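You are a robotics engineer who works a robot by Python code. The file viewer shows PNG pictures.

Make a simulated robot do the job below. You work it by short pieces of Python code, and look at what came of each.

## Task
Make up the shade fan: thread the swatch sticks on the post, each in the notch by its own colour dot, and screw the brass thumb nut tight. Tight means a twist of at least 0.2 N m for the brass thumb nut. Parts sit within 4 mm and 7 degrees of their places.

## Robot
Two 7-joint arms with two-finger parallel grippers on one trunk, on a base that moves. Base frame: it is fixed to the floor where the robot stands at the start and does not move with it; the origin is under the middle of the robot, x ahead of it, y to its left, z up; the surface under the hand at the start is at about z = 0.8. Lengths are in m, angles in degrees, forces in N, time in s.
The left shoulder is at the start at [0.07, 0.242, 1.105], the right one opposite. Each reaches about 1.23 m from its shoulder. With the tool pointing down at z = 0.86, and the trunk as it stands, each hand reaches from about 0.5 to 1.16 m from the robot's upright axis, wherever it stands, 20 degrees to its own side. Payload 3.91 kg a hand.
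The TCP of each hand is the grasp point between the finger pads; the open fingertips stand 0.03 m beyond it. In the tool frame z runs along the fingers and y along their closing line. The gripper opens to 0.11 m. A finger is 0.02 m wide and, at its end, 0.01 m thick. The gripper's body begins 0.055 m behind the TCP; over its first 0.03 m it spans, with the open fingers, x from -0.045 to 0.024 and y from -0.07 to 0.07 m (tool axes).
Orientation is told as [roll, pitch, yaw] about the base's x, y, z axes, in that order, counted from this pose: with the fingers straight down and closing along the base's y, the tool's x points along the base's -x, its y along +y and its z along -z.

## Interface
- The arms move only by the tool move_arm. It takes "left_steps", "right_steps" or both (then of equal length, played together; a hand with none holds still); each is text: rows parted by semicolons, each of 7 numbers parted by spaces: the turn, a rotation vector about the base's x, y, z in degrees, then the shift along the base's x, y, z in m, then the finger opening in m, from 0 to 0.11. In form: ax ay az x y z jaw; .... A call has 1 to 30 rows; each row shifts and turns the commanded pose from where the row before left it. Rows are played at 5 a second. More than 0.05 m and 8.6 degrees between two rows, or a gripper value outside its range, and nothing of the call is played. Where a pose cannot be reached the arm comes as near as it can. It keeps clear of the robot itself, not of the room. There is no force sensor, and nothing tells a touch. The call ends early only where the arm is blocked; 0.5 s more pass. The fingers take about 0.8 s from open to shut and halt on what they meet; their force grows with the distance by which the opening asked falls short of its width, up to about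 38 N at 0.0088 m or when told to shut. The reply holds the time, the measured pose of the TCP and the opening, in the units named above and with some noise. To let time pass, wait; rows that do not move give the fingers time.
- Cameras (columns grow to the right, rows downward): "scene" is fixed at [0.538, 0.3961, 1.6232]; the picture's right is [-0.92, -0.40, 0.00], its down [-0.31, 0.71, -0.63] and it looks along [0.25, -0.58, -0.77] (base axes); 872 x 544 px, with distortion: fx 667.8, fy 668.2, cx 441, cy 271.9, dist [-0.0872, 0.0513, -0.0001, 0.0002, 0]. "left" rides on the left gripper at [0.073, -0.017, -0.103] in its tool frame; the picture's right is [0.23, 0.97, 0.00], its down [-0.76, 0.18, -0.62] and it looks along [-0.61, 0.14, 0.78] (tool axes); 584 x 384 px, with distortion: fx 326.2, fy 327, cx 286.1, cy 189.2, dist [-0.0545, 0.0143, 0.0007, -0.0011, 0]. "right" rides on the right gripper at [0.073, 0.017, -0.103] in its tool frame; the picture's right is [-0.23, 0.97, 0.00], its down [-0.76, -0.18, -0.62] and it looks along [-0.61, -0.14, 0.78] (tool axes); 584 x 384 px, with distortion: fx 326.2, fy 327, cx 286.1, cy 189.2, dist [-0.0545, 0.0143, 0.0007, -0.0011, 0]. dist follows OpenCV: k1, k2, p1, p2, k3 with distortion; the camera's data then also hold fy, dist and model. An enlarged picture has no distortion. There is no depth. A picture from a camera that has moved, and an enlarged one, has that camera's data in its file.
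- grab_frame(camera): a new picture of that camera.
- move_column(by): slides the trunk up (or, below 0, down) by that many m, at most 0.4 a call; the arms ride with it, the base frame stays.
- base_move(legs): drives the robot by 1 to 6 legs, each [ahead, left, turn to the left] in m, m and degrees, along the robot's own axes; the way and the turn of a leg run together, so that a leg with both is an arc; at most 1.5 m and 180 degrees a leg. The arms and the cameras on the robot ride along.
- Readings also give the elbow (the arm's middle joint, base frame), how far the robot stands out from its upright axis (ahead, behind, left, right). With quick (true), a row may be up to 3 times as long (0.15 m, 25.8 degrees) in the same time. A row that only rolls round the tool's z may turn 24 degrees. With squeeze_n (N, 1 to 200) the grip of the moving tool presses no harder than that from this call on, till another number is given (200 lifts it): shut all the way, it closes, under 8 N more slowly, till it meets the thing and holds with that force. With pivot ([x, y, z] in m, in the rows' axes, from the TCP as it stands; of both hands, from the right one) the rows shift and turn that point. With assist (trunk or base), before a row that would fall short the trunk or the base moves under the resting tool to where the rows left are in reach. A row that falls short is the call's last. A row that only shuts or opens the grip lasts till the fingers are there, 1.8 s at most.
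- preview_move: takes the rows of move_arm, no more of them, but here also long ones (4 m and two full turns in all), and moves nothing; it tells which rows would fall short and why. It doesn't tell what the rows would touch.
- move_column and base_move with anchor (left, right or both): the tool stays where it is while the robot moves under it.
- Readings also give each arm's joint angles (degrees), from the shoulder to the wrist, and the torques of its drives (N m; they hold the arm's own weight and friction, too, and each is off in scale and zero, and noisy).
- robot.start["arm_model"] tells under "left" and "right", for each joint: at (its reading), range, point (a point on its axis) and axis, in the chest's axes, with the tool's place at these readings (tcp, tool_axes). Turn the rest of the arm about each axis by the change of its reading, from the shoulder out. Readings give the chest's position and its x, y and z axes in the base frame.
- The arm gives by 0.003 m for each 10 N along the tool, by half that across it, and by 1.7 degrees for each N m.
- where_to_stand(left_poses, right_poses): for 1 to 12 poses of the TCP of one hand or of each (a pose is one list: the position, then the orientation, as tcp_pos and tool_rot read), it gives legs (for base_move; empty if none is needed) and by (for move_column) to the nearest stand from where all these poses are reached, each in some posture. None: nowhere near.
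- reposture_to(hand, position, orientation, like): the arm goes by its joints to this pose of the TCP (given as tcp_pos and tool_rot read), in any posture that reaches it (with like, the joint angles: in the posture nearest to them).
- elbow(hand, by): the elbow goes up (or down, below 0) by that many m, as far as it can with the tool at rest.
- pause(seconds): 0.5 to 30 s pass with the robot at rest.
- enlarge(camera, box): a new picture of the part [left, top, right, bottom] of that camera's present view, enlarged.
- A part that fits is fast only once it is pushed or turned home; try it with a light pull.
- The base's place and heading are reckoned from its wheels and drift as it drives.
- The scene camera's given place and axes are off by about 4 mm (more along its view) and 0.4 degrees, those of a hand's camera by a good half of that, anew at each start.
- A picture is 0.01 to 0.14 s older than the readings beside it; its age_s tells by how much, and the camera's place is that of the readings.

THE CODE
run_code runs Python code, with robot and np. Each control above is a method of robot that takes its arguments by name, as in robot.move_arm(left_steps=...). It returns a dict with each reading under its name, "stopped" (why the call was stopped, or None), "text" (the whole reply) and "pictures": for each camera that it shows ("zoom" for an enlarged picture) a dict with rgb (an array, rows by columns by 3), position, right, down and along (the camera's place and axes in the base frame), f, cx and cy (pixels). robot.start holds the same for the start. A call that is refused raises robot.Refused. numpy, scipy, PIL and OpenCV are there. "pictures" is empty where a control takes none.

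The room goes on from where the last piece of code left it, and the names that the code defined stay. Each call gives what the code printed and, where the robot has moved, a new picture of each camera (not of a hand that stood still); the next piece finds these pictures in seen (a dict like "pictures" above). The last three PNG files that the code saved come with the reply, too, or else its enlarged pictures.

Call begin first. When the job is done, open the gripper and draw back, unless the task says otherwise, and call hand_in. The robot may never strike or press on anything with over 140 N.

Request:
begin()

```text
The code runs in /workdir/runs/start0.
t: 0.0
left_tcp_pos: [0.8713, 0.2374, 1.0656]
left_tool_rot: [0.1, 0.2, 0.1]
left_opening: 0.1101
left_joint angles: [80.8, 36.6, -57.9, 87.1, 79.9, -115.6, 46.0]
left_joint torques: [55.56, 4.23, 14.98, 2.79, -0.2, -0.19, -0.04]
left_elbow: [0.521, 0.5415, 1.053]
right_tcp_pos: [0.7208, -0.3269, 1.0569]
right_tool_rot: [-0.1, 0.1, 0.0]
right_opening: 0.11
right_joint angles: [75.3, 54.0, -53.8, 109.7, -90.7, 115.3, -127.4]
right_joint torques: [49.84, 3.96, 18.99, 2.2, 0.34, -0.09, -0.81]
right_elbow: [0.4074, -0.6634, 1.0397]
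trunk travel left (down, up): [-0.55, 0.39]
robot x, y, heading: [0.0, 0.0024, -0.2]
stands out: [0.94, 0.27, 0.638, 0.761]
chest position: [0.0118, -0.0011, 1.1039]
chest axes: [[0.9999, 0.0, -0.0103], [0.0, 1.0, 0.0009], [0.0103, -0.0009, 0.9999]]
at 0 s; pictures: scene, right, left
```

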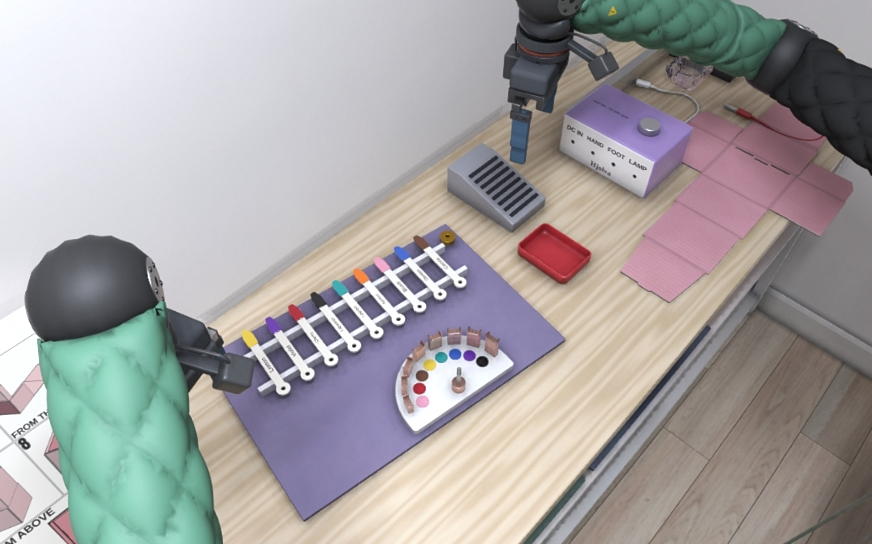

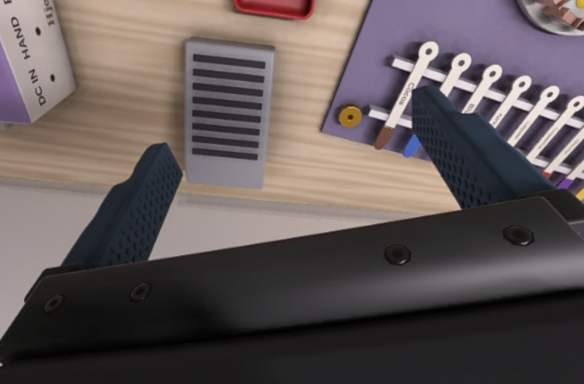

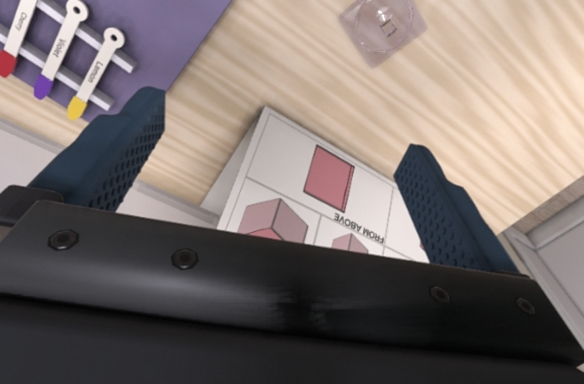

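```python
import json
print(robot.start.keys())
print({k:v for k,v in robot.start['pictures']['scene'].items() if k!='rgb'})
print({k:v for k,v in robot.start['pictures']['left'].items() if k!='rgb'})
print(robot.start['arm_model'])
r1=robot.enlarge(camera='scene',box=[380,310,530,440])
r2=robot.enlarge(camera='scene',box=[220,280,380,410])
r3=robot.enlarge(camera='scene',box=[345,215,485,335])
print({k:v for k,v in r1['pictures']['zoom'].items() if k!='rgb'}, r1['pictures']['zoom']['rgb'].shape)
```

```text
dict_keys(['stopped', 'text', 't', 'left_tcp_pos', 'left_tool_rot', 'left_opening', 'left_joint angles', 'left_joint torques', 'left_elbow', 'right_tcp_pos', 'right_tool_rot', 'right_opening', 'right_joint angles', 'right_joint torques', 'right_elbow', 'trunk travel left (down, up)', 'robot x, y, heading', 'stands out', 'chest position', 'chest axes', 'pictures', 'arm_model'])
{'position': array([0.538 , 0.3961, 1.6232]), 'right': array([-0.9178, -0.397 ,  0.    ]), 'down': array([-0.3073,  0.7104, -0.6331]), 'along': array([ 0.2514, -0.5811, -0.7741]), 'f': 667.8, 'cx': 441.0, 'cy': 271.9, 'fy': 668.2, 'dist': array([-0.0872,  0.0513, -0.0001,  0.0002,  0.    ]), 'model': 'radial', 'age_s': 0.064}
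{'position': array([0.7991, 0.2226, 1.1671]), 'right': array([-0.2282,  0.9736,  0.0011]), 'down': array([0.7614, 0.1777, 0.6235]), 'along': array([ 0.6069,  0.1431, -0.7818]), 'f': 326.2, 'cx': 286.1, 'cy': 189.2, 'fy': 327.0, 'dist': array([-0.0545,  0.0143,  0.0007, -0.0011,  0.    ]), 'model': 'radial', 'age_s': 0.042}
{'left': {'at': [80.81, 36.57, -57.9, 87.1, 79.92, -115.55, 46.04], 'range': [[-66.0, 170.0], [-23.0, 147.0], [-147.0, 147.0], [2.0, 144.0], [-164.0, 164.0], [-115.0, 115.0], [-172.0, 172.0]], 'point': [[0.0586, 0.1569, 0.0012], [0.0586, 0.2435, 0.0011], [0.1874, 0.3402, -0.0184], [0.5095, 0.5404, -0.0474], [0.6366, 0.4602, 0.0182], [0.8463, 0.2399, 0.1689], [0.8474, 0.2398, 0.1139]], 'axis': [[0.0, -1.0, 0.0009], [0.1495, 0.0009, 0.9888], [-0.7941, -0.5957, 0.1207], [0.1863, -0.4276, -0.8846], [-0.618, 0.6489, -0.4438], [-0.7193, -0.6945, -0.0138], [-0.0196, 0.0005, 0.9998]], 'slides': [False, False, False, False, False, False, False], 'tcp': [0.8501, 0.2398, -0.0211], 'tool_axes': [[-0.9998, -0.0005, -0.0196], [-0.0005, 1.0, -0.0005], [0.0196, -0.0005, -0.9998]]}, 'right': {'at': [75.27, 54.03, -53.79, 109.7, -90.75, 115.3, -127.35], 'range': [[-66.0, 170.0], [-23.0, 147.0], [-147.0, 147.0], [2.0, 144.0], [-164.0, 164.0], [-115.0, 115.0], [-172.0, 172.0]], 'point': [[0.0586, -0.1548, 0.0015], [0.0586, -0.2415, 0.0016], [0.151, -0.3728, -0.0216], [0.3955, -0.6616, -0.0602], [0.5113, -0.5691, 0.0097], [0.6946, -0.3248, 0.158], [0.6957, -0.3249, 0.103]], 'axis': [[0.0, -1.0, 0.0009], [-0.2442, -0.0009, -0.9697], [0.5696, -0.8095, -0.1427], [-0.2666, -0.3461, 0.8995], [0.54, 0.7194, 0.4369], [-0.7948, 0.6066, -0.0166], [0.0196, -0.0016, -0.9998]], 'slides': [False, False, False, False, False, False, False], 'tcp': [0.6984, -0.3251, -0.0319], 'tool_axes':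 [[-0.9998, -0.0002, -0.0196], [-0.0001, 1.0, -0.0016], [0.0196, -0.0016, -0.9998]]}}
{'position': array([0.538 , 0.3961, 1.6232]), 'right': array([-0.9178, -0.397 ,  0.    ]), 'down': array([-0.3073,  0.7104, -0.6331]), 'along': array([ 0.2514, -0.5811, -0.7741]), 'f': 2778.1, 'cx': 377.3, 'cy': -158.7, 'age_s': 0.064} (545, 872, 3)
at 0 s; pictures: 002_zoom.png, 003_zoom.png, 004_zoom.png
```

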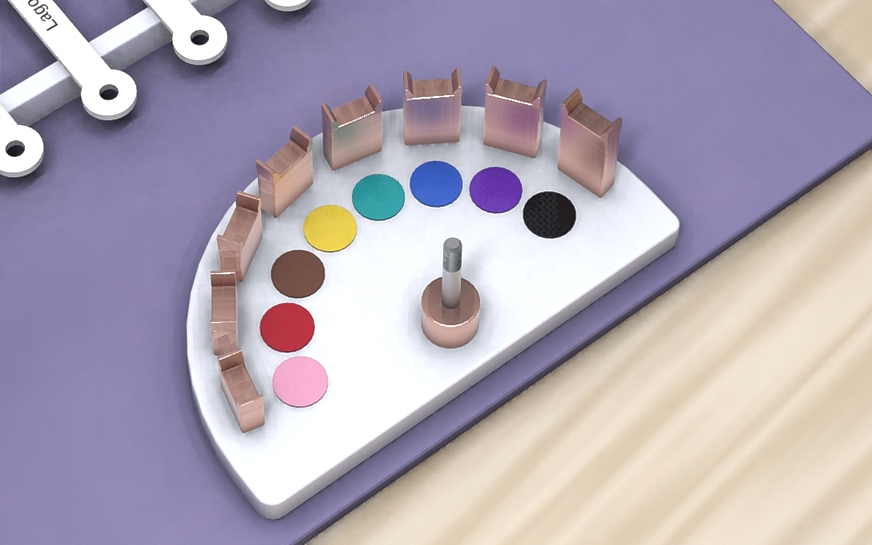

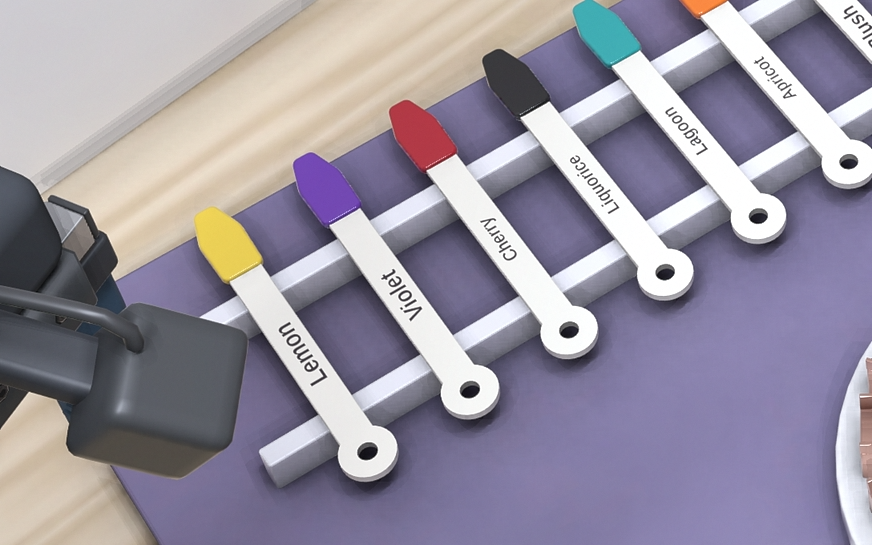

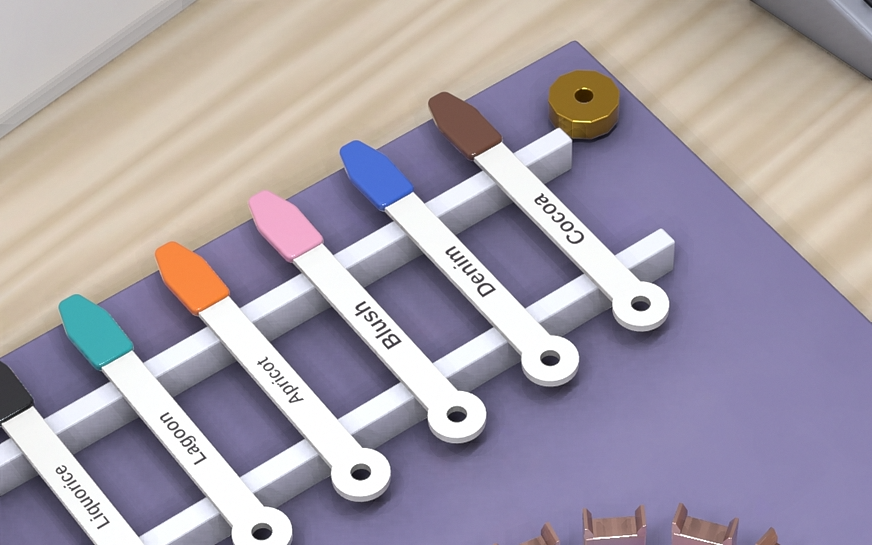

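```python
import cv2, os
from PIL import Image
from scipy.spatial.transform import Rotation as Rot
from scipy.optimize import least_squares
np.set_printoptions(precision=4,suppress=True,linewidth=160)
def Kof(p): return np.array([[p['f'],0,p['cx']],[0,p.get('fy',p['f']),p['cy']],[0,0,1.]])
def Dof(p):
    d=p.get('dist',None)
    return np.zeros(5) if d is None else np.array(d,float)
def Rof(p): return np.array([p['right'],p['down'],p['along']],float).T
def ray(p,uv):
    n=cv2.undistortPoints(np.array(uv,float).reshape(-1,1,2),Kof(p),Dof(p)).reshape(-1,2)
    d=np.c_[n,np.ones(len(n))]@Rof(p).T
    d/=np.linalg.norm(d,axis=1)[:,None]
    return d if np.ndim(uv)>1 else d[0]
def onz(p,uv,z):
    d=ray(p,uv); o=np.array(p['position'])
    if d.ndim==1: return o+d*(z-o[2])/d[2]
    return o+d*((z-o[2])/d[:,2])[:,None]
def proj(p,X):
    X=np.array(X,float); one=X.ndim==1
    Xc=(X.reshape(-1,3)-p['position'])@Rof(p)
    uv,_=cv2.projectPoints(Xc,np.zeros(3),np.zeros(3),Kof(p),Dof(p))
    uv=uv.reshape(-1,2)
    return uv[0] if one else uv
def tri(obs):
    A=np.zeros((3,3));b=np.zeros(3)
    for p,uv in obs:
        d=ray(p,uv);M=np.eye(3)-np.outer(d,d);A+=M;b+=M@np.array(p['position'])
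    X=np.linalg.solve(A,b)
    return X,[np.linalg.norm(np.cross(X-p['position'],ray(p,uv))) for p,uv in obs]
Z1,Z2,Z3=[r['pictures']['zoom'] for r in (r1,r2,r3)]
S0=robot.start['pictures']
print('nut',tri([(Z3,(584,95)),(S0['right'],(350,117))]))
print('cocoa hole',tri([(Z3,(640,303)),(S0['right'],(429,50))]))
print('lemon hole',tri([(Z2,(367,450)),(S0['left'],(113,37))]))
print('mat corner',tri([(Z3,(576,42)),(S0['right'],(321,130))]))
for n,uv,z in [('post base',(451,305),.83),('post top',(453,245),.86),('pink',(300,381),.815),('black',(549,214),.815),('yellow',(330,228),.815)]:
    print(n,onz(Z1,uv,z))
print(robot.start['text'])
```

```text
nut (array([ 0.8202, -0.2778,  0.825 ]), [np.float64(0.002754211243229299), np.float64(0.0027542112432291798)])
cocoa hole (array([ 0.7639, -0.194 ,  0.8294]), [np.float64(0.0020580872327233806), np.float64(0.0020580872327234175)])
lemon hole (array([0.9244, 0.0611, 0.8004]), [np.float64(0.0016736164424405746), np.float64(0.0016736164424406052)])
mat corner (array([ 0.8374, -0.3123,  0.8112]), [np.float64(0.002096261961229857), np.float64(0.0020962619612296704)])
post base [ 0.6965 -0.0304  0.83  ]
post top [ 0.6981 -0.0345  0.86  ]
pink [0.7337 0.0069 0.815 ]
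black [ 0.6824 -0.084   0.815 ]
yellow [ 0.7482 -0.0496  0.815 ]
t: 0.0
left_tcp_pos: [0.8713, 0.2374, 1.0656]
left_tool_rot: [0.1, 0.2, 0.1]
left_opening: 0.1101
left_joint angles: [80.8, 36.6, -57.9, 87.1, 79.9, -115.6, 46.0]
left_joint torques: [55.56, 4.23, 14.98, 2.79, -0.2, -0.19, -0.04]
left_elbow: [0.521, 0.5415, 1.053]
right_tcp_pos: [0.7208, -0.3269, 1.0569]
right_tool_rot: [-0.1, 0.1, 0.0]
right_opening: 0.11
right_joint angles: [75.3, 54.0, -53.8, 109.7, -90.7, 115.3, -127.4]
right_joint torques: [49.84, 3.96, 18.99, 2.2, 0.34, -0.09, -0.81]
right_elbow: [0.4074, -0.6634, 1.0397]
trunk travel left (down, up): [-0.55, 0.39]
robot x, y, heading: [0.0, 0.0024, -0.2]
stands out: [0.94, 0.27, 0.638, 0.761]
chest position: [0.0118, -0.0011, 1.1039]
chest axes: [[0.9999, 0.0, -0.0103], [0.0, 1.0, 0.0009], [0.0103, -0.0009, 0.9999]]
at 0 s; pictures: none, as the robot has not moved
```

```python
R0=np.diag([-1.,1,-1])
def rpy2R(r): return Rot.from_euler('xyz',r,degrees=True).as_matrix()@R0
def R2rpy(R): return Rot.from_matrix(R@R0).as_euler('xyz',degrees=True)
def Ryaw(y): return rpy2R([0,0,y])
ST={'last':robot.start}
CMD={h:{'p':np.array(robot.start[h+'_tcp_pos'],float),'R':Ryaw(0),'j':0.11} for h in ('left','right')}
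def pose(h,r=None):
    r=r or ST['last']; return np.array(r[h+'_tcp_pos'],float),rpy2R(r[h+'_tool_rot'])
def rows_to(h,p=None,R=None,j=None,step=0.03,astep=7.,n=None,start=None):
    c=start or CMD[h]
    p=c['p'] if p is None else np.array(p,float); R=c['R'] if R is None else R; j=c['j'] if j is None else j
    dp=p-c['p']; rv=Rot.from_matrix(R@c['R'].T).as_rotvec(degrees=True)
    if n is None: n=max(1,int(np.ceil(np.linalg.norm(dp)/step)),int(np.ceil(np.linalg.norm(rv)/astep)))
    return [list(rv/n)+list(dp/n)+[j] for i in range(n)],{'p':p.copy(),'R':R.copy(),'j':j}
def fmt(rows): return '; '.join(' '.join('%.6f'%v for v in r) for r in rows)
def play(h,rows,**kw):
    for i in range(0,len(rows),30):
        r=robot.move_arm(**{h+'_steps':fmt(rows[i:i+30])},**kw); ST['last']=r
        if r['stopped']:
            print('STOPPED',r['stopped']); print(r['text']); raise RuntimeError('stopped')
    return r
def go(h,p=None,R=None,j=None,step=0.03,astep=7.,n=None,**kw):
    rows,c=rows_to(h,p,R,j,step,astep,n)
    r=play(h,rows,**kw); CMD[h]=c
    return r
def show(h,r=None):
    r=r or ST['last']
    print(h,'t',r['t'],np.array(r[h+'_tcp_pos']),np.array(r[h+'_tool_rot']),'open',r[h+'_opening'],'cmd',CMD[h]['p'],R2rpy(CMD[h]['R']).round(2),'q',r[h+'_joint angles'])
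def save(img,name): Image.fromarray(np.asarray(img).astype(np.uint8)).save(name)
r=go('right',[0.80,-0.16,0.98],Ryaw(-30))
print(r['text'])
for i in range(5):
    r=robot.grab_frame(camera='right'); print(r.keys() if i==0 else '', r.get('right_tcp_pos'),r.get('right_tool_rot'),r['pictures']['right']['position'],r['pictures']['right']['along'])
```

```text
t: 2.5
left_tcp_pos: [0.8717, 0.2391, 1.0641]
left_tool_rot: [0.1, 0.2, 0.1]
left_opening: 0.1101
left_joint angles: [81.0, 36.6, -57.8, 87.2, 80.1, -115.8, 46.2]
left_joint torques: [57.53, 6.77, 15.51, 3.57, -0.32, -0.4, -0.25]
left_elbow: [0.5194, 0.5386, 1.052]
right_tcp_pos: [0.7976, -0.1594, 0.9809]
right_tool_rot: [-0.1, 0.2, -29.8]
right_opening: 0.11
right_joint angles: [84.7, 39.9, -74.4, 100.3, -92.3, 102.4, -90.6]
right_joint torques: [59.86, 0.17, 21.35, 2.79, 0.38, -0.08, -0.88]
right_elbow: [0.5051, -0.5632, 1.0726]
right joints allow a turn about the tool's z of: [260.0, -80.0]
trunk travel left (down, up): [-0.55, 0.39]
robot x, y, heading: [0.0, 0.0024, -0.2]
stands out: [0.94, 0.27, 0.639, 0.653]
chest position: [0.0122, -0.0002, 1.0999]
chest axes: [[0.9999, 0.0002, -0.0112], [-0.0002, 1.0, -0.0002], [0.0112, 0.0002, 0.9999]]
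dict_keys(['stopped', 'text', 'taken', 'pictures']) None None [ 0.7432 -0.1094  1.0836] [ 0.453  -0.4252 -0.7836]
 None None [ 0.7432 -0.1094  1.0836] [ 0.453  -0.4252 -0.7836]
 None None [ 0.7432 -0.1094  1.0836] [ 0.453  -0.4252 -0.7836]
 None None [ 0.7432 -0.1094  1.0836] [ 0.453  -0.4252 -0.7836]
 None None [ 0.7432 -0.1094  1.0836] [ 0.453  -0.4252 -0.7836]
at 3 s; pictures: scene, right
```

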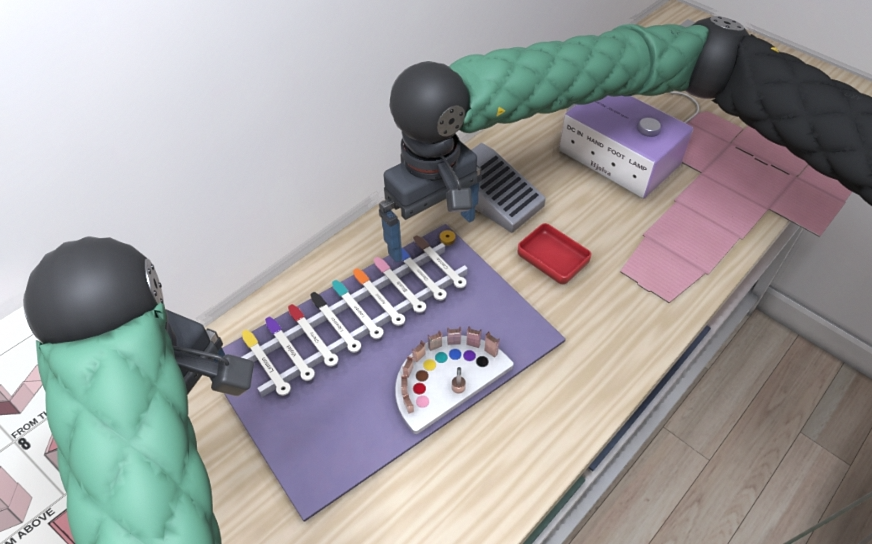

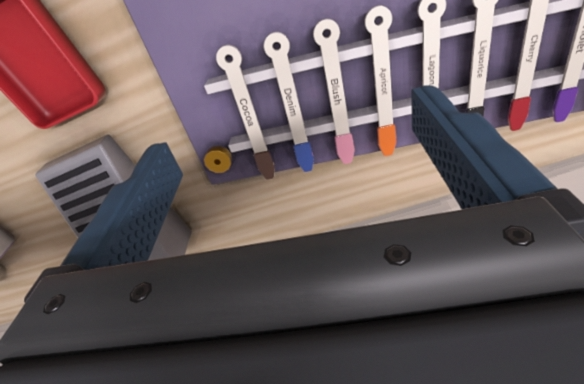

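```python
L=[]
for i in range(10):
    r=robot.pause(seconds=0.5); ST['last']=r
    pc=robot.grab_frame(camera='right')['pictures']['right']
    L.append(list(r['right_tcp_pos'])+list(r['right_tool_rot'])+list(r['left_tcp_pos'])+list(pc['position'])+list(r['chest position']))
    print(np.array(L[-1]),r['right_joint angles'],r['robot x, y, heading'])
L=np.array(L);print(L.mean(0));print(L.std(0))
print(r['right_tcp_pos'],type(r['right_tcp_pos']))
```

```text
[  0.7975  -0.1597   0.9809  -0.1      0.2    -29.9      0.8717   0.239    1.0642   0.7431  -0.1097   1.0836   0.0121  -0.0002   1.0999] [84.7, 39.9, -74.4, 100.3, -92.2, 102.4, -90.6] [0.0, 0.0024, -0.2]
[  0.7974  -0.1597   0.9809  -0.1      0.2    -29.9      0.8717   0.2389   1.0642   0.743   -0.1097   1.0836   0.012   -0.0003   1.0999] [84.7, 39.9, -74.4, 100.3, -92.2, 102.4, -90.6] [0.0, 0.0024, -0.2]
[  0.7974  -0.1597   0.9809  -0.1      0.2    -29.9      0.8716   0.2389   1.0643   0.743   -0.1096   1.0836   0.012   -0.0003   1.0999] [84.7, 39.9, -74.4, 100.3, -92.2, 102.4, -90.6] [0.0, 0.0024, -0.2]
[  0.7974  -0.1597   0.9809  -0.1      0.2    -29.9      0.8717   0.2389   1.0643   0.743   -0.1096   1.0836   0.012   -0.0003   1.0999] [84.7, 39.9, -74.4, 100.3, -92.2, 102.4, -90.6] [0.0, 0.0024, -0.2]
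[  0.7974  -0.1597   0.9809  -0.1      0.2    -29.9      0.8717   0.2389   1.0643   0.7431  -0.1097   1.0836   0.0121  -0.0003   1.0999] [84.7, 39.9, -74.4, 100.3, -92.2, 102.4, -90.6] [0.0, 0.0024, -0.2]
[  0.7974  -0.1597   0.9809  -0.1      0.2    -29.9      0.8717   0.2389   1.0642   0.7431  -0.1096   1.0836   0.0121  -0.0003   1.0999] [84.7, 39.9, -74.4, 100.3, -92.2, 102.4, -90.6] [0.0, 0.0024, -0.2]
[  0.7974  -0.1597   0.9809  -0.1      0.2    -29.9      0.8717   0.2389   1.0642   0.7431  -0.1097   1.0836   0.012   -0.0003   1.0999] [84.7, 39.9, -74.4, 100.3, -92.2, 102.4, -90.6] [0.0, 0.0024, -0.2]
[  0.7974  -0.1597   0.9809  -0.1      0.2    -29.9      0.8717   0.2389   1.0642   0.743   -0.1096   1.0836   0.012   -0.0003   1.0999] [84.7, 39.9, -74.4, 100.3, -92.2, 102.4, -90.6] [0.0, 0.0024, -0.2]
[  0.7974  -0.1597   0.9809  -0.1      0.2    -29.9      0.8716   0.2389   1.0642   0.743   -0.1096   1.0836   0.012   -0.0003   1.0999] [84.7, 39.9, -74.4, 100.3, -92.2, 102.4, -90.6] [0.0, 0.0024, -0.2]
[  0.7974  -0.1597   0.9809  -0.1      0.2    -29.9      0.8716   0.2389   1.0642   0.743   -0.1097   1.0836   0.012   -0.0003   1.0999] [84.7, 39.9, -74.4, 100.3, -92.2, 102.4, -90.6] [0.0, 0.0024, -0.2]
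[  0.7974  -0.1597   0.9809  -0.1      0.2    -29.9      0.8717   0.2389   1.0642   0.743   -0.1096   1.0836   0.012   -0.0003   1.0999]
[0.     0.     0.     0.     0.     0.     0.     0.     0.     0.     0.0001 0.     0.     0.     0.    ]
[0.7974, -0.1597, 0.9809] <class 'list'>
at 8 s; pictures: scene
```

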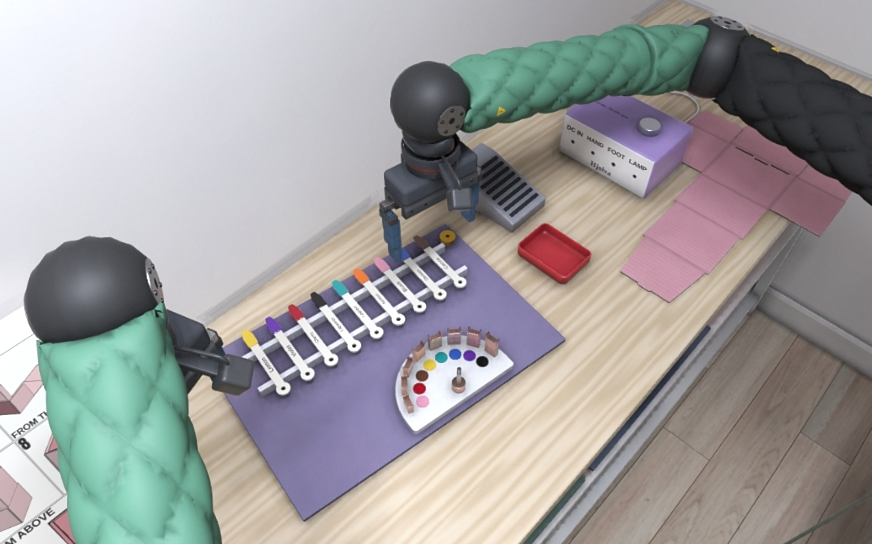

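```python
VIEWS=[]
def snap(cam): return robot.grab_frame(camera=cam)['pictures'][cam]
def zoom(cam,box): return robot.enlarge(camera=cam,box=[int(round(b)) for b in box])['pictures']['zoom']
def zoomat(cam,X,w=100,p=None):
    p=p or snap(cam); H,W=p['rgb'].shape[:2]; h=w*H/W
    u,v=proj(p,X); u=np.clip(u,w/2,W-w/2); v=np.clip(v,h/2,H-h/2)
    return zoom(cam,[u-w/2,v-h/2,u+w/2,v+h/2])
def settle(s=0.5):
    r=robot.pause(seconds=s); ST['last']=r; return r
def mosaic(ims,cols=2,name='m.png',scale=1.):
    ims=[i['rgb'] if isinstance(i,dict) else i for i in ims]
    h=max(i.shape[0] for i in ims);w=max(i.shape[1] for i in ims);rows=(len(ims)+cols-1)//cols
    M=np.zeros((h*rows,w*cols,3),np.uint8)
    for k,i in enumerate(ims): M[k//cols*h:k//cols*h+i.shape[0],k%cols*w:k%cols*w+i.shape[1]]=i
    if scale!=1: M=cv2.resize(M,None,fx=scale,fy=scale,interpolation=cv2.INTER_AREA)
    save(M,name)
FC=np.array([0.715,-0.042,0.82])
def view(h,target,yaw,z,ahead=0.03,side=0.,w=260):
    d=np.array([np.cos(np.radians(yaw)),np.sin(np.radians(yaw)),0]); s=np.array([-d[1],d[0],0])
    p=np.array([target[0],target[1],z])-ahead*d+side*s
    go(h,p,Ryaw(yaw)); r=settle(1.0)
    f=snap(h); z_=zoomat(h,target,w,f)
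    VIEWS.append(dict(h=h,full=f,zoom=z_,r={k:v for k,v in r.items() if k!='pictures'},target=target)); show(h)
    return VIEWS[-1]
vs=[view('right',FC,y,0.96) for y in (-30,25,-80,-130)]
mosaic([v['zoom'] for v in vs],2,'a.png'); mosaic([v['full'] for v in vs],2,'b.png')
print(vs[0]['zoom']['rgb'].shape,{k:v for k,v in vs[0]['zoom'].items() if k!='rgb'})
```

```text
right t 10.4 [ 0.686  -0.0264  0.9602] [ -0.1   0.2 -29.9] open 0.11 cmd [ 0.689 -0.027  0.96 ] [  0.   0. -30.] q [82.2, 32.2, -75.6, 112.2, -92.7, 101.8, -71.3]
right t 13.3 [ 0.6861 -0.0538  0.9601] [-0.2  0.1 24.9] open 0.11 cmd [ 0.6878 -0.0547  0.96  ] [ 0.  0. 25.] q [85.0, 35.5, -79.1, 113.4, -91.2, 99.1, -127.5]
right t 18.0 [ 0.7079 -0.0121  0.962 ] [  0.1  -0.1 -79.8] open 0.11 cmd [ 0.7098 -0.0125  0.96  ] [  0.   0. -80.] q [85.3, 30.6, -79.3, 108.7, -91.9, 99.0, -22.7]
right t 21.2 [ 0.7339 -0.0164  0.9617] [   0.3    0.  -129.7] open 0.11 cmd [ 0.7343 -0.019   0.96  ] [   0.    0. -130.] q [84.8, 30.2, -78.5, 105.6, -92.8, 99.6, 24.4]
(385, 584, 3) {'position': array([0.6328, 0.0237, 1.0619]), 'right': array([ 0.6817,  0.7316, -0.0026]), 'down': array([ 0.5741, -0.5329,  0.6216]), 'along': array([ 0.4534, -0.4253, -0.7833]), 'f': 715.6, 'cx': 266.4, 'cy': 387.1, 'age_s': 0.035}
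at 21 s; pictures: scene, right, a.png, b.png
```

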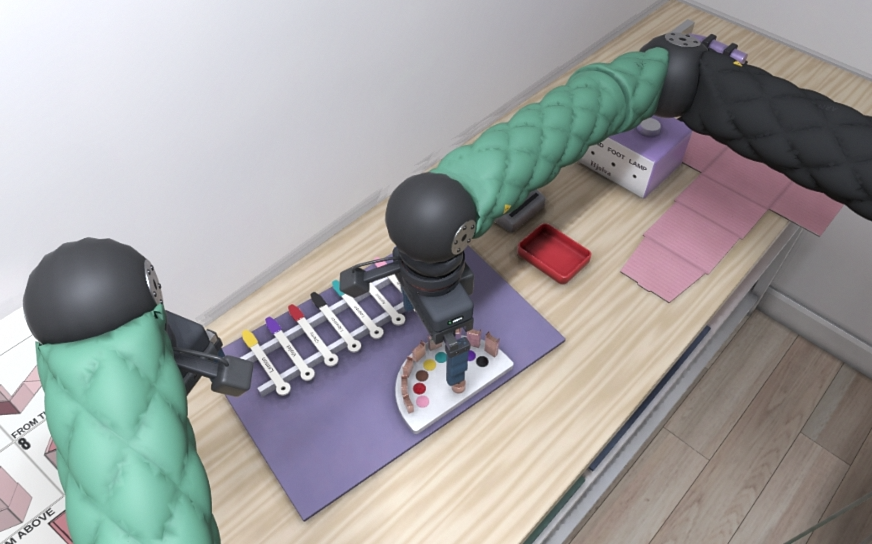

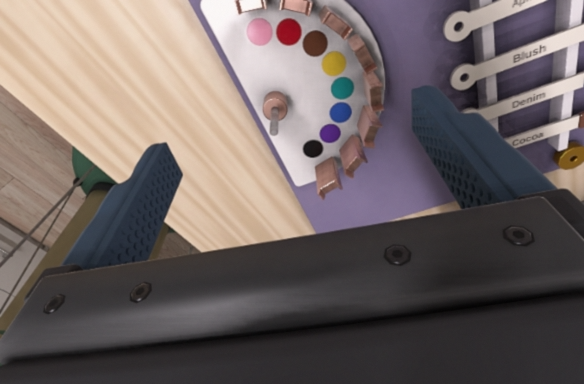

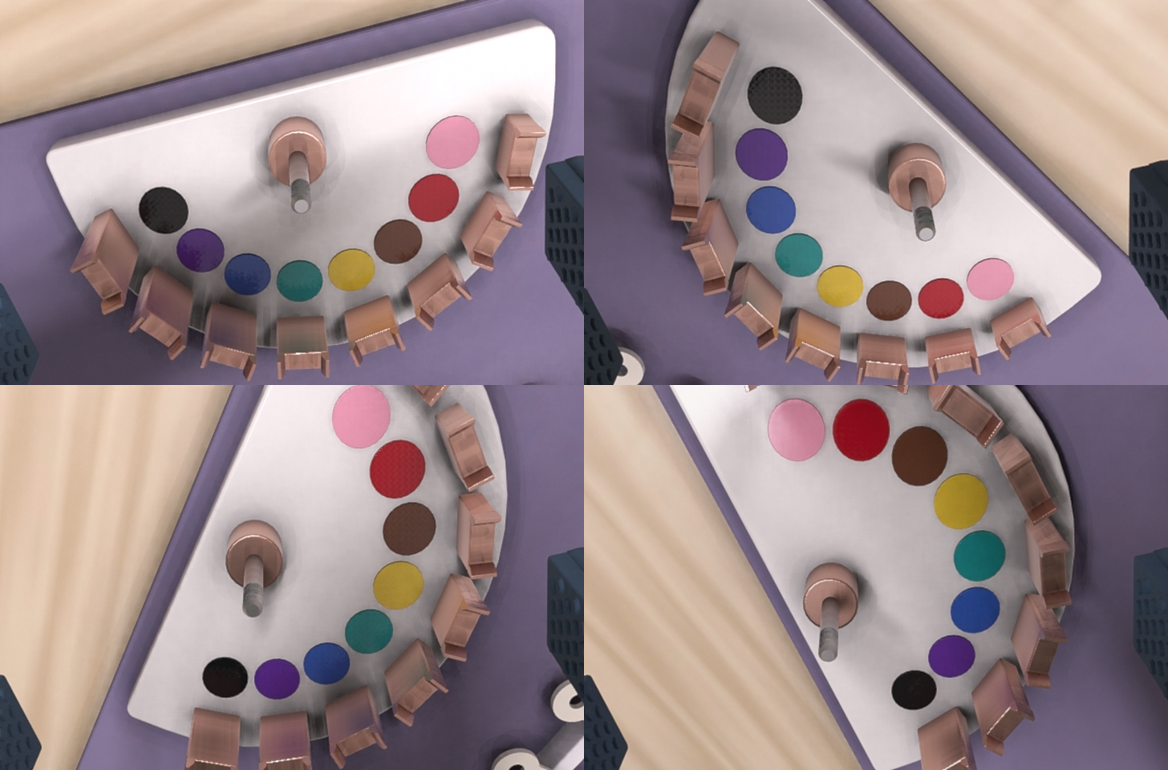

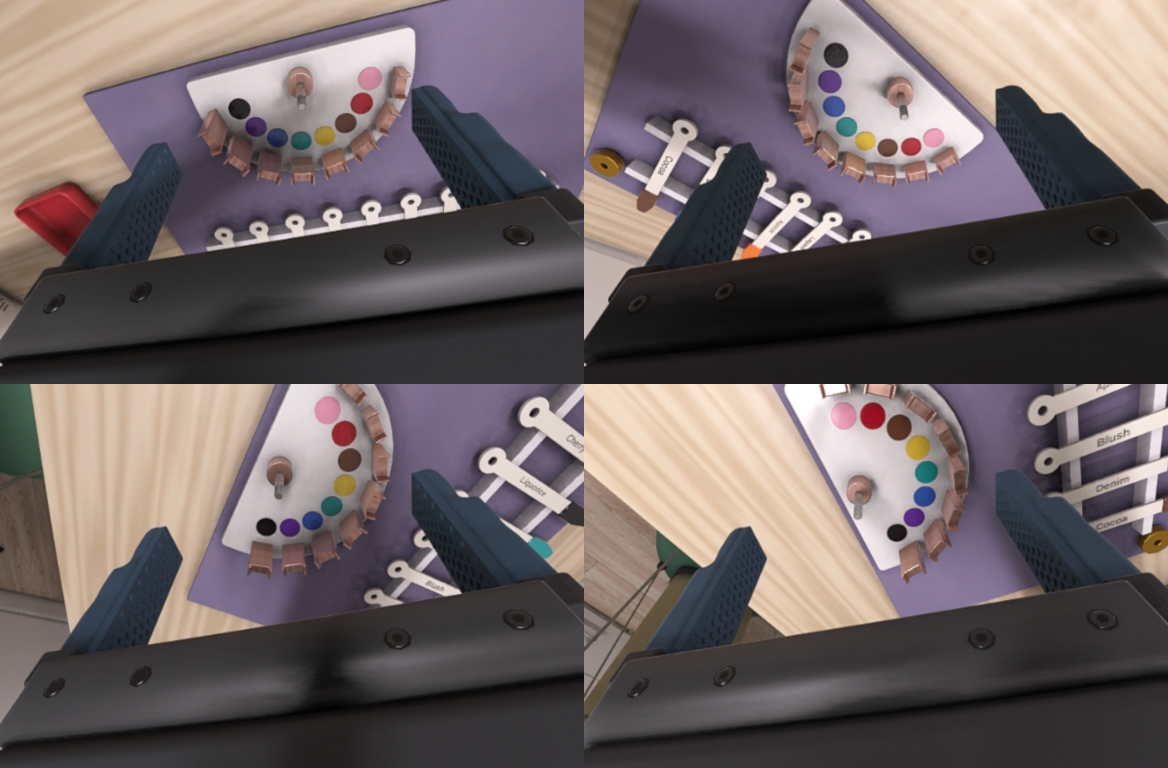

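```python
def view2(h,p,R,target,w=260):
    go(h,p,R); r=settle(1.0)
    f=snap(h); z_=zoomat(h,target,w,f)
    VIEWS.append(dict(h=h,full=f,zoom=z_,r={k:v for k,v in r.items() if k!='pictures'},target=target)); show(h)
    return VIEWS[-1]
vs=[view('right',FC,-100,0.925,ahead=0.01,w=330),view('right',FC,-40,0.925,ahead=0.01,w=330),view('right',FC,10,0.925,ahead=0.01,w=330),view('right',FC,-30,1.03,ahead=0.07,w=200)]
def Rtilt(yaw,pitch=0,roll=0): return Rot.from_euler('z',yaw,degrees=True).as_matrix()@rpy2R([roll,pitch,0])
def aim(h,R,target,dist,dirtool=np.array([-np.sin(np.radians(25)),-0.08,np.cos(np.radians(25))])):
    camt=np.array([0.073,0.017 if h=='right' else -0.017,-0.103]); d=dirtool/np.linalg.norm(dirtool)
    if h=='left': d=d*[1,-1,1]
    return np.array(target)-R@(camt+d*dist)
for R in (Rtilt(-30,22,0),Rtilt(-30,0,20)):
    p=aim('right',R,FC,0.27); print(p)
    vs.append(view2('right',p,R,FC))
mosaic([v['zoom'] for v in vs],2,'a.png')
```

```text
right t 23.8 [ 0.7138 -0.0298  0.927 ] [ -0.1   0.  -99.9] open 0.11 cmd [ 0.7167 -0.0322  0.925 ] [   0.    0. -100.] q [82.9, 32.4, -79.5, 108.8, -94.1, 98.1, -4.6]
right t 27.0 [ 0.7073 -0.0338  0.9276] [ -0.2   0.  -39.9] open 0.11 cmd [ 0.7073 -0.0356  0.925 ] [  0.   0. -40.] q [83.6, 33.0, -80.2, 109.9, -93.4, 97.7, -63.9]
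right t 30.0 [ 0.7045 -0.0432  0.9263] [-0.2  0.  10.1] open 0.11 cmd [ 0.7052 -0.0437  0.925 ] [ 0.  0. 10.] q [85.0, 34.2, -81.6, 110.7, -92.6, 96.7, -113.9]
right t 33.2 [ 0.6533 -0.0055  1.0297] [ -0.2   0.1 -30. ] open 0.11 cmd [ 0.6544 -0.007   1.03  ] [  0.   0. -30.] q [93.4, 31.2, -80.4, 114.1, -83.0, 99.2, -66.4]
[ 0.7303 -0.0456  0.9659]
right t 35.5 [ 0.7278 -0.045   0.966 ] [ -0.1  21.9 -29.8] open 0.11 cmd [ 0.7303 -0.0456  0.9659] [ -0.  22. -30.] q [84.1, 33.8, -77.6, 100.1, -71.8, 97.0, -81.5]
[ 0.6577 -0.0597  0.954 ]
right t 38.5 [ 0.657  -0.058   0.9537] [ 19.9   0.  -29.6] open 0.11 cmd [ 0.6577 -0.0597  0.954 ] [ 20.   0. -30.] q [83.2, 44.1, -77.8, 123.5, -96.8, 79.9, -71.3]
at 39 s; pictures: scene, right, a.png
```

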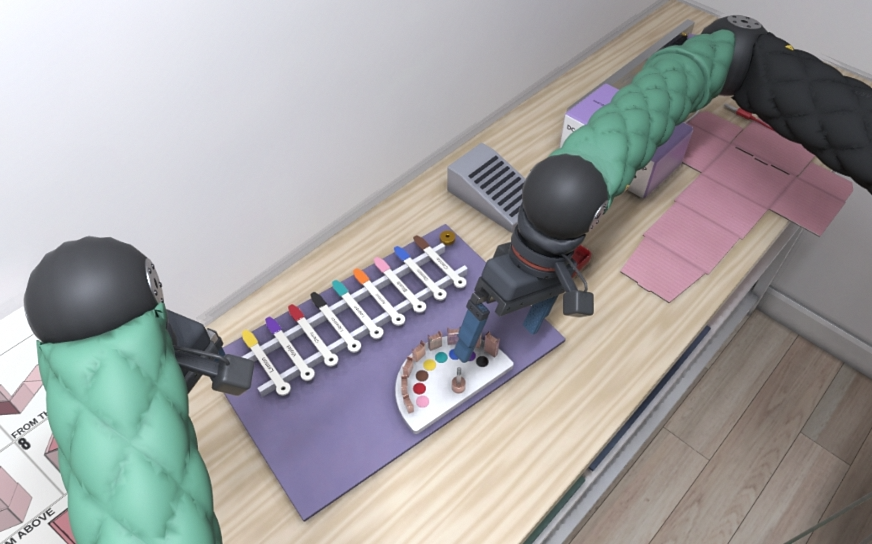

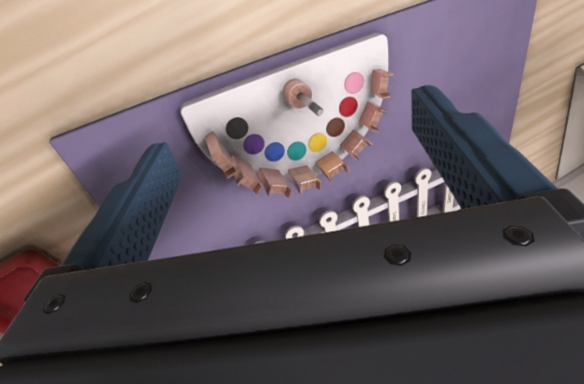

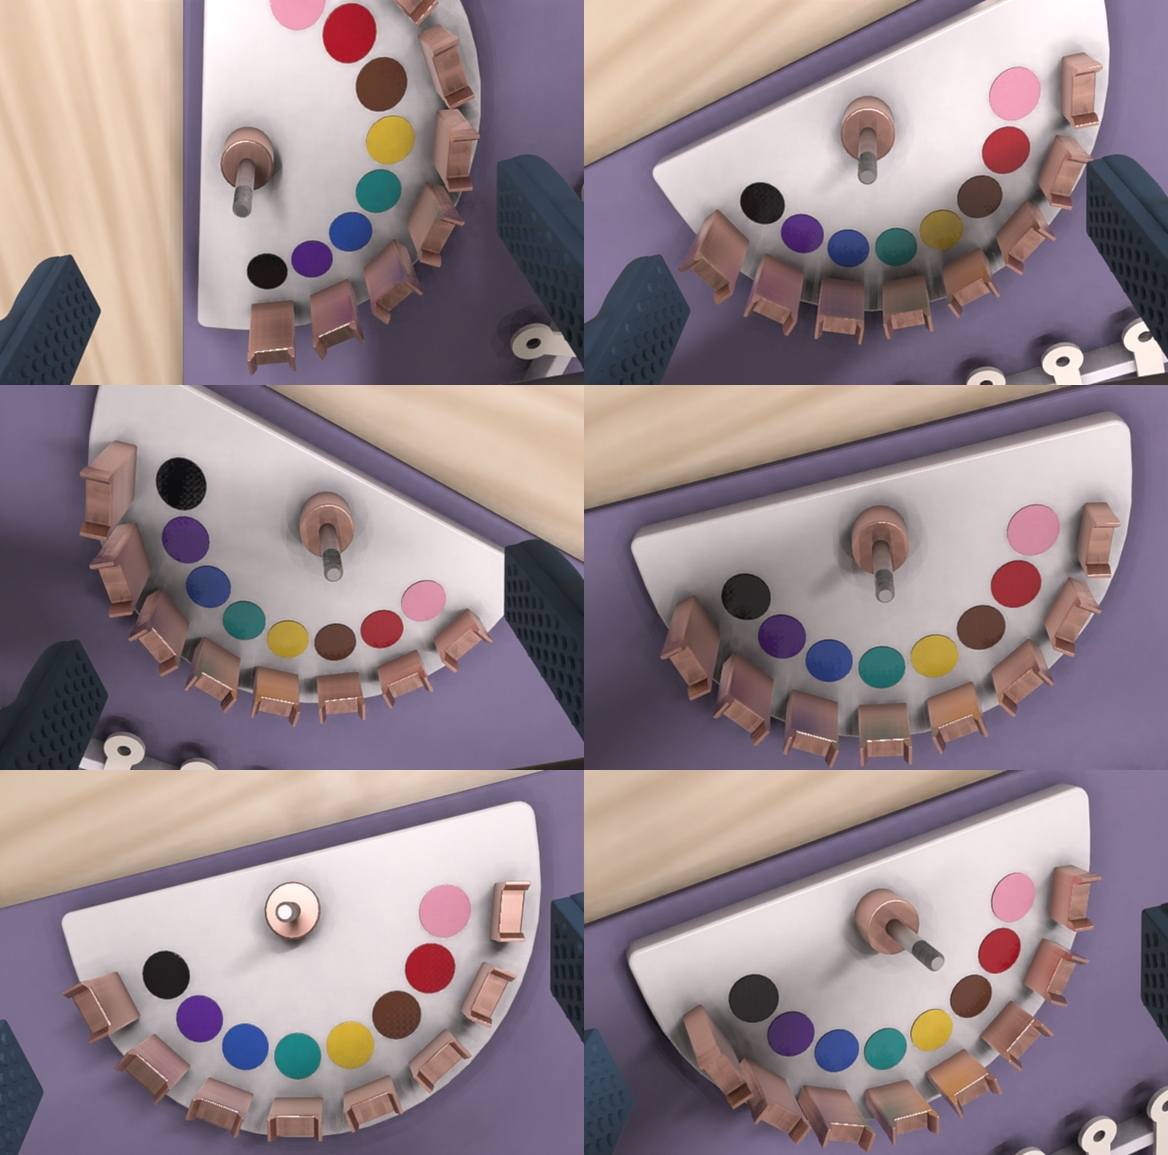

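```python
from scipy.ndimage import map_coordinates, gaussian_filter, gaussian_filter1d
NAMES=['pink','red','brown','yellow','teal','blue','violet','black']
man={0:[(452,141),(433,197),(397,241),(351,269),(299,280),(247,273),(200,249),(163,210)],
 1:[(406,279),(357,298),(305,300),(256,286),(214,255),(187,209),(177,154),(191,95)],
 2:[(360,32),(397,83),(409,143),(398,199),(368,246),(326,278),(277,293),(224,292)]}
def sample(p,uv,blur=0.6):
    key=('_b',blur)
    if key not in p: p[key]=gaussian_filter(p['rgb'].astype(float),(blur,blur,0))
    im=p[key]; sh=uv.shape[:-1]; uv=uv.reshape(-1,2)
    return np.stack([map_coordinates(im[...,c],[uv[:,1],uv[:,0]],order=1,mode='constant',cval=np.nan) for c in range(3)],-1).reshape(*sh,3)
def circ_edges(p,c,r0,r1,n=72,m=61,angs=None,sign=None,ex=np.array([1.,0,0]),ey=np.array([0,1.,0])):
    a=np.linspace(0,2*np.pi,n,endpoint=False) if angs is None else angs; rr=np.linspace(r0,r1,m)
    dirs=np.cos(a)[:,None]*ex+np.sin(a)[:,None]*ey
    P=c+dirs[:,None,:]*rr[None,:,None]
    I=sample(p,proj(p,P.reshape(-1,3)).reshape(len(a),m,2))
    G=np.gradient(I,axis=1)
    g=np.linalg.norm(G,axis=2) if sign is None else sign*G.sum(2)
    pts=[];st=[]
    for i in range(len(a)):
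        if np.isnan(g[i]).any(): continue
        gi=gaussian_filter1d(g[i],1.0);k=np.argmax(gi)
        if k==0 or k==m-1: continue
        dk=0.5*(gi[k-1]-gi[k+1])/(gi[k-1]-2*gi[k]+gi[k+1]-1e-12)
        pts.append(c+dirs[i]*(rr[k]+dk*(rr[1]-rr[0])));st.append(gi[k])
    return np.array(pts),np.array(st)
def fitcirc(P,c,r,fs=0.0001,fixr=False):
    f=lambda x: np.linalg.norm(P[:,:2]-x[:2],axis=1)-(r if fixr else x[2])
    s=least_squares(f,[c[0],c[1],r],loss='cauchy',f_scale=fs,x_scale=1e-3)
    return np.array([s.x[0],s.x[1],c[2]]),s.x[2],np.median(np.abs(s.fun))
D0=np.array([tri([(VIEWS[k]['zoom'],man[k][i]) for k in man])[0] for i in range(8)]);print(D0)
def finddots(p,D,rd=0.009):
    out={}
    for i in range(8):
        c=D[i].copy();r=rd
        try:
            for w in (0.004,0.002,0.001):
                P,s=circ_edges(p,c,r-w,r+w);c,r,e=fitcirc(P,c,r,fs=w/8)
            if len(P)>60 and e<0.00012: out[i]=(proj(p,c),r,e)
        except Exception as ex: pass
    return out
for v in VIEWS:
    v['dots']=finddots(v['zoom'],D0); print({i:(round(o[1]*1e3,2),round(o[2]*1e3,3)) for i,o in v['dots'].items()})
```

```text
[[ 0.7389  0.0102  0.8178]
 [ 0.7515 -0.006   0.8171]
 [ 0.7569 -0.026   0.8168]
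 [ 0.7545 -0.0463  0.8166]
 [ 0.7445 -0.0645  0.8165]
 [ 0.7284 -0.0773  0.8163]
 [ 0.709  -0.0835  0.8156]
 [ 0.6882 -0.0813  0.8168]]
{0: (np.float64(9.22), np.float64(0.059)), 1: (np.float64(9.14), np.float64(0.062)), 2: (np.float64(9.15), np.float64(0.082)), 3: (np.float64(9.28), np.float64(0.083)), 4: (np.float64(9.24), np.float64(0.087)), 5: (np.float64(9.22), np.float64(0.071)), 6: (np.float64(9.2), np.float64(0.069)), 7: (np.float64(9.1), np.float64(0.076))}
{0: (np.float64(9.32), np.float64(0.075)), 1: (np.float64(9.24), np.float64(0.081)), 2: (np.float64(9.24), np.float64(0.066)), 3: (np.float64(9.36), np.float64(0.063)), 4: (np.float64(9.27), np.float64(0.066)), 5: (np.float64(9.25), np.float64(0.061)), 6: (np.float64(9.25), np.float64(0.063)), 7: (np.float64(9.13), np.float64(0.048))}
{1: (np.float64(9.08), np.float64(0.048)), 2: (np.float64(9.13), np.float64(0.056)), 3: (np.float64(9.27), np.float64(0.072)), 4: (np.float64(9.2), np.float64(0.08)), 5: (np.float64(9.2), np.float64(0.062)), 6: (np.float64(9.2), np.float64(0.069)), 7: (np.float64(9.09), np.float64(0.089))}
{0: (np.float64(9.09), np.float64(0.085)), 1: (np.float64(9.12), np.float64(0.038)), 2: (np.float64(9.16), np.float64(0.046)), 3: (np.float64(9.3), np.float64(0.07)), 4: (np.float64(9.24), np.float64(0.061)), 5: (np.float64(9.28), np.float64(0.077)), 6: (np.float64(9.3), np.float64(0.076)), 7: (np.float64(9.18), np.float64(0.088))}
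{1: (np.float64(9.05), np.float64(0.042)), 2: (np.float64(9.12), np.float64(0.048)), 3: (np.float64(9.28), np.float64(0.07)), 4: (np.float64(9.22), np.float64(0.086)), 5: (np.float64(9.23), np.float64(0.093)), 6: (np.float64(9.25), np.float64(0.075)), 7: (np.float64(9.12), np.float64(0.061))}
{0: (np.float64(9.3), np.float64(0.077)), 1: (np.float64(9.21), np.float64(0.064)), 2: (np.float64(9.24), np.float64(0.069)), 3: (np.float64(9.35), np.float64(0.091)), 4: (np.float64(9.29), np.float64(0.095)), 5: (np.float64(9.29), np.float64(0.084)), 6: (np.float64(9.28), np.float64(0.08)), 7: (np.float64(9.15), np.float64(0.079))}
{0: (np.float64(9.31), np.float64(0.068)), 1: (np.float64(9.2), np.float64(0.079)), 2: (np.float64(9.22), np.float64(0.081)), 3: (np.float64(9.32), np.float64(0.073)), 4: (np.float64(9.25), np.float64(0.076)), 5: (np.float64(9.24), np.float64(0.058)), 6: (np.float64(9.24), np.float64(0.063)), 7: (np.float64(9.1), np.float64(0.045))}
{0: (np.float64(9.28), np.float64(0.064)), 1: (np.float64(9.19), np.float64(0.079)), 2: (np.float64(9.22), np.float64(0.09)), 3: (np.float64(9.33), np.float64(0.098)), 4: (np.float64(9.27), np.float64(0.082)), 5: (np.float64(9.27), np.float64(0.067)), 6: (np.float64(9.25), np.float64(0.082)), 7: (np.float64(9.18), np.float64(0.059))}
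{0: (np.float64(9.15), np.float64(0.047)), 1: (np.float64(9.03), np.float64(0.041)), 2: (np.float64(9.07), np.float64(0.046)), 3: (np.float64(9.15), np.float64(0.072)), 4: (np.float64(9.11), np.float64(0.05)), 5: (np.float64(9.12), np.float64(0.05)), 6: (np.float64(9.12), np.float64(0.049)), 7: (np.float64(9.03), np.float64(0.048))}
{0: (np.float64(9.38), np.float64(0.077)), 1: (np.float64(9.26), np.float64(0.093)), 2: (np.float64(9.28), np.float64(0.093)), 3: (np.float64(9.38), np.float64(0.094)), 4: (np.float64(9.32), np.float64(0.104)), 5: (np.float64(9.31), np.float64(0.092)), 6: (np.float64(9.28), np.float64(0.082)), 7: (np.float64(9.2), np.float64(0.075))}
at 39 s; pictures: none, as the robot has not moved
```

```python
CAL={'right':np.zeros(6),'left':np.zeros(6),'scene':np.zeros(6)}
def corr(p,x):
    R=Rof(p); U,_,Vt=np.linalg.svd(R); R=U@Vt
    R2=R@Rot.from_rotvec(x[:3]).as_matrix()
    q=dict(p); q['position']=np.array(p['position'])+R@x[3:6]; q['right'],q['down'],q['along']=R2.T
    return q
def res(x,vw,verbose=False):
    D=np.c_[x[6:22].reshape(8,2),np.full(8,x[22])]; out=[]
    for k,v in enumerate(vw):
        q=corr(v['zoom'],x[:6]); idx=list(v['dots'])
        e=(proj(q,D[idx])-np.array([v['dots'][i][0] for i in idx]))/q['f']*np.linalg.norm(D[idx]-q['position'],axis=1)[:,None]*1e3
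        out.append(e.ravel())
        if verbose: print(k,e.mean(0).round(3),e.std(0).round(3))
    out.append(x[:3]/0.004*0.05);out.append(x[3:6]/0.0025*0.05)
    return np.concatenate(out)
x0=np.r_[np.zeros(6),D0[:,:2].ravel(),0.816]
s=least_squares(res,x0,args=(VIEWS,),x_scale=1e-3); res(s.x,VIEWS,True)
print(np.degrees(s.x[:3]),s.x[3:6]*1e3,s.x[22])
D=np.c_[s.x[6:22].reshape(8,2),np.full(8,s.x[22])];print(D)
c,r,e=fitcirc(D,np.array([0.7,-0.03,D[0,2]]),0.056);print(c,r,e, np.degrees(np.arctan2(D[:,1]-c[1],D[:,0]-c[0])))
cov=np.linalg.inv(s.jac.T@s.jac)*np.mean(s.fun**2);print(np.sqrt(np.diag(cov))[[0,1,2,3,4,5,22]]*1e3)
```

```text
0 [-0.664  0.213] [0.137 0.098]
1 [ 0.75  -0.661] [0.048 0.043]
2 [0.162 0.276] [0.058 0.151]
3 [-0.744 -0.488] [0.143 0.093]
4 [0.372 0.578] [0.065 0.041]
5 [ 0.642 -0.437] [0.183 0.071]
6 [-0.68   0.216] [0.157 0.049]
7 [0.092 0.116] [0.053 0.032]
8 [-0.151  0.305] [0.071 0.028]
9 [0.3   0.007] [0.096 0.064]
[ 0.3295 -0.3171  0.7345] [-0.0998  4.6331 -3.7882] 0.8225075580700871
[[ 0.7394  0.0094  0.8225]
 [ 0.7515 -0.0071  0.8225]
 [ 0.7565 -0.027   0.8225]
 [ 0.7536 -0.0473  0.8225]
 [ 0.7433 -0.0651  0.8225]
 [ 0.7272 -0.0778  0.8225]
 [ 0.7075 -0.0835  0.8225]
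 [ 0.6871 -0.0814  0.8225]]
[ 0.7027 -0.0299  0.8225] 0.0537991417510649 1.7268472056072154e-05 [  46.9712   25.0598    3.05    -18.9521  -40.9545  -62.95    -84.9346 -106.8964]
[1.7962 1.9514 7.3304 0.4581 0.8453 2.0364 0.3852]
at 39 s; pictures: none, as the robot has not moved
```

```python
def dotsmodel(cx,cy,z,a0,rad,da=-22.):
    a=np.radians(a0+da*np.arange(8)); return np.c_[cx+rad*np.cos(a),cy+rad*np.sin(a),np.full(8,z)]
SIGP=np.r_[[0.003]*3,[0.0007]*3]
def res2(x,vw,verbose=False):
    D=dotsmodel(*x[6:11]); out=[]
    for k,v in enumerate(vw):
        dx=x[11+6*k:17+6*k]
        q=corr(corr(v['zoom'],x[:6]),dx); idx=list(v['dots'])
        e=(proj(q,D[idx])-np.array([v['dots'][i][0] for i in idx]))
        out.append(e.ravel()/0.15); out.append(dx/SIGP)
        if verbose: print(k,e.std(0).round(3),np.degrees(dx[:3]).round(2),(dx[3:]*1e3).round(2))
    out.append(x[:3]/0.004);out.append(x[3:6]/0.0025)
    return np.concatenate(out)
x0=np.r_[np.zeros(6),0.7027,-0.0299,0.818,47,0.054,np.zeros(6*len(VIEWS))]
s=least_squares(res2,x0,args=(VIEWS,),x_scale='jac'); res2(s.x,VIEWS,True)
print(np.degrees(s.x[:3]),s.x[3:6]*1e3,s.x[6:11])
cov=np.linalg.inv(s.jac.T@s.jac);print(np.sqrt(np.diag(cov))[:11]*1e3)
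BA=s.x.copy()
```

```text
0 [0.056 0.054] [-0.03 -0.07 -0.02] [-0.37  0.32 -1.17]
1 [0.04  0.063] [ 0.09  0.03 -0.07] [ 0.43 -0.37  0.13]
2 [0.025 0.043] [-0.05  0.04  0.04] [ 0.1   0.15 -0.79]
3 [0.078 0.216] [0.12 0.02 0.11] [-0.57 -0.37  0.69]
4 [0.028 0.074] [-0.08  0.09  0.03] [0.45 0.3  0.01]
5 [0.048 0.054] [ 0.01  0.11 -0.03] [ 0.45 -0.35  0.59]
6 [0.027 0.04 ] [-0.06 -0.12  0.05] [-0.24  0.01  0.13]
7 [0.056 0.055] [ 0.05 -0.02  0.05] [-0.09 -0.19  0.72]
8 [0.067 0.04 ] [-0.1  -0.02 -0.03] [-0.1   0.55 -0.48]
9 [0.067 0.049] [-0.   -0.04 -0.08] [-0.14  0.08  0.08]
[-0.0672  0.0064  0.0912] [-0.7183  1.6344 -1.0913] [ 0.7028 -0.0303  0.8209 47.7996  0.0535]
[  1.3891   2.3884   2.9993   0.5577   1.0287   1.5952   0.3864   0.4227   1.69   208.7986   0.3181]
at 39 s; pictures: none, as the robot has not moved
```

```python
CAL['right']=BA[:6].copy()
FAN=BA[6:11].copy(); DM=dotsmodel(*FAN)
for k,v in enumerate(VIEWS): v['q']=corr(corr(v['zoom'],BA[:6]),BA[11+6*k:17+6*k])
ptop={0:(301,206),1:(342,233),2:(252,224),3:(245,268),4:(241,209),5:(283,177),6:(333,188),7:(300,210),8:(284,142),9:(352,193)}
X,e=tri([(VIEWS[k]['q'],ptop[k]) for k in ptop]);print(X,np.array(e)*1e3)
f=snap('right')
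za=zoomat('right',[0.7028,-0.0303,0.845],70,f); zb=zoomat('right',[0.7028+0.075*np.cos(.83),-0.0303+0.075*np.sin(.83),0.835],70,f)
zc=zoomat('right',[0.7028+0.075*np.cos(-.7),-0.0303+0.075*np.sin(-.7),0.84],70,f)
zd=zoomat('right',[0.7028+0.075*np.cos(-1.85),-0.0303+0.075*np.sin(-1.85),0.84],70,f)
mosaic([za,zb,zc,zd],2,'a.png');print(za['f'])
```

```text
[ 0.7029 -0.0304  0.8698] [0.2049 0.2065 0.1227 0.3876 0.4284 0.3641 0.101  0.2187 0.2732 0.1406]
2687.8
at 39 s; pictures: a.png
```

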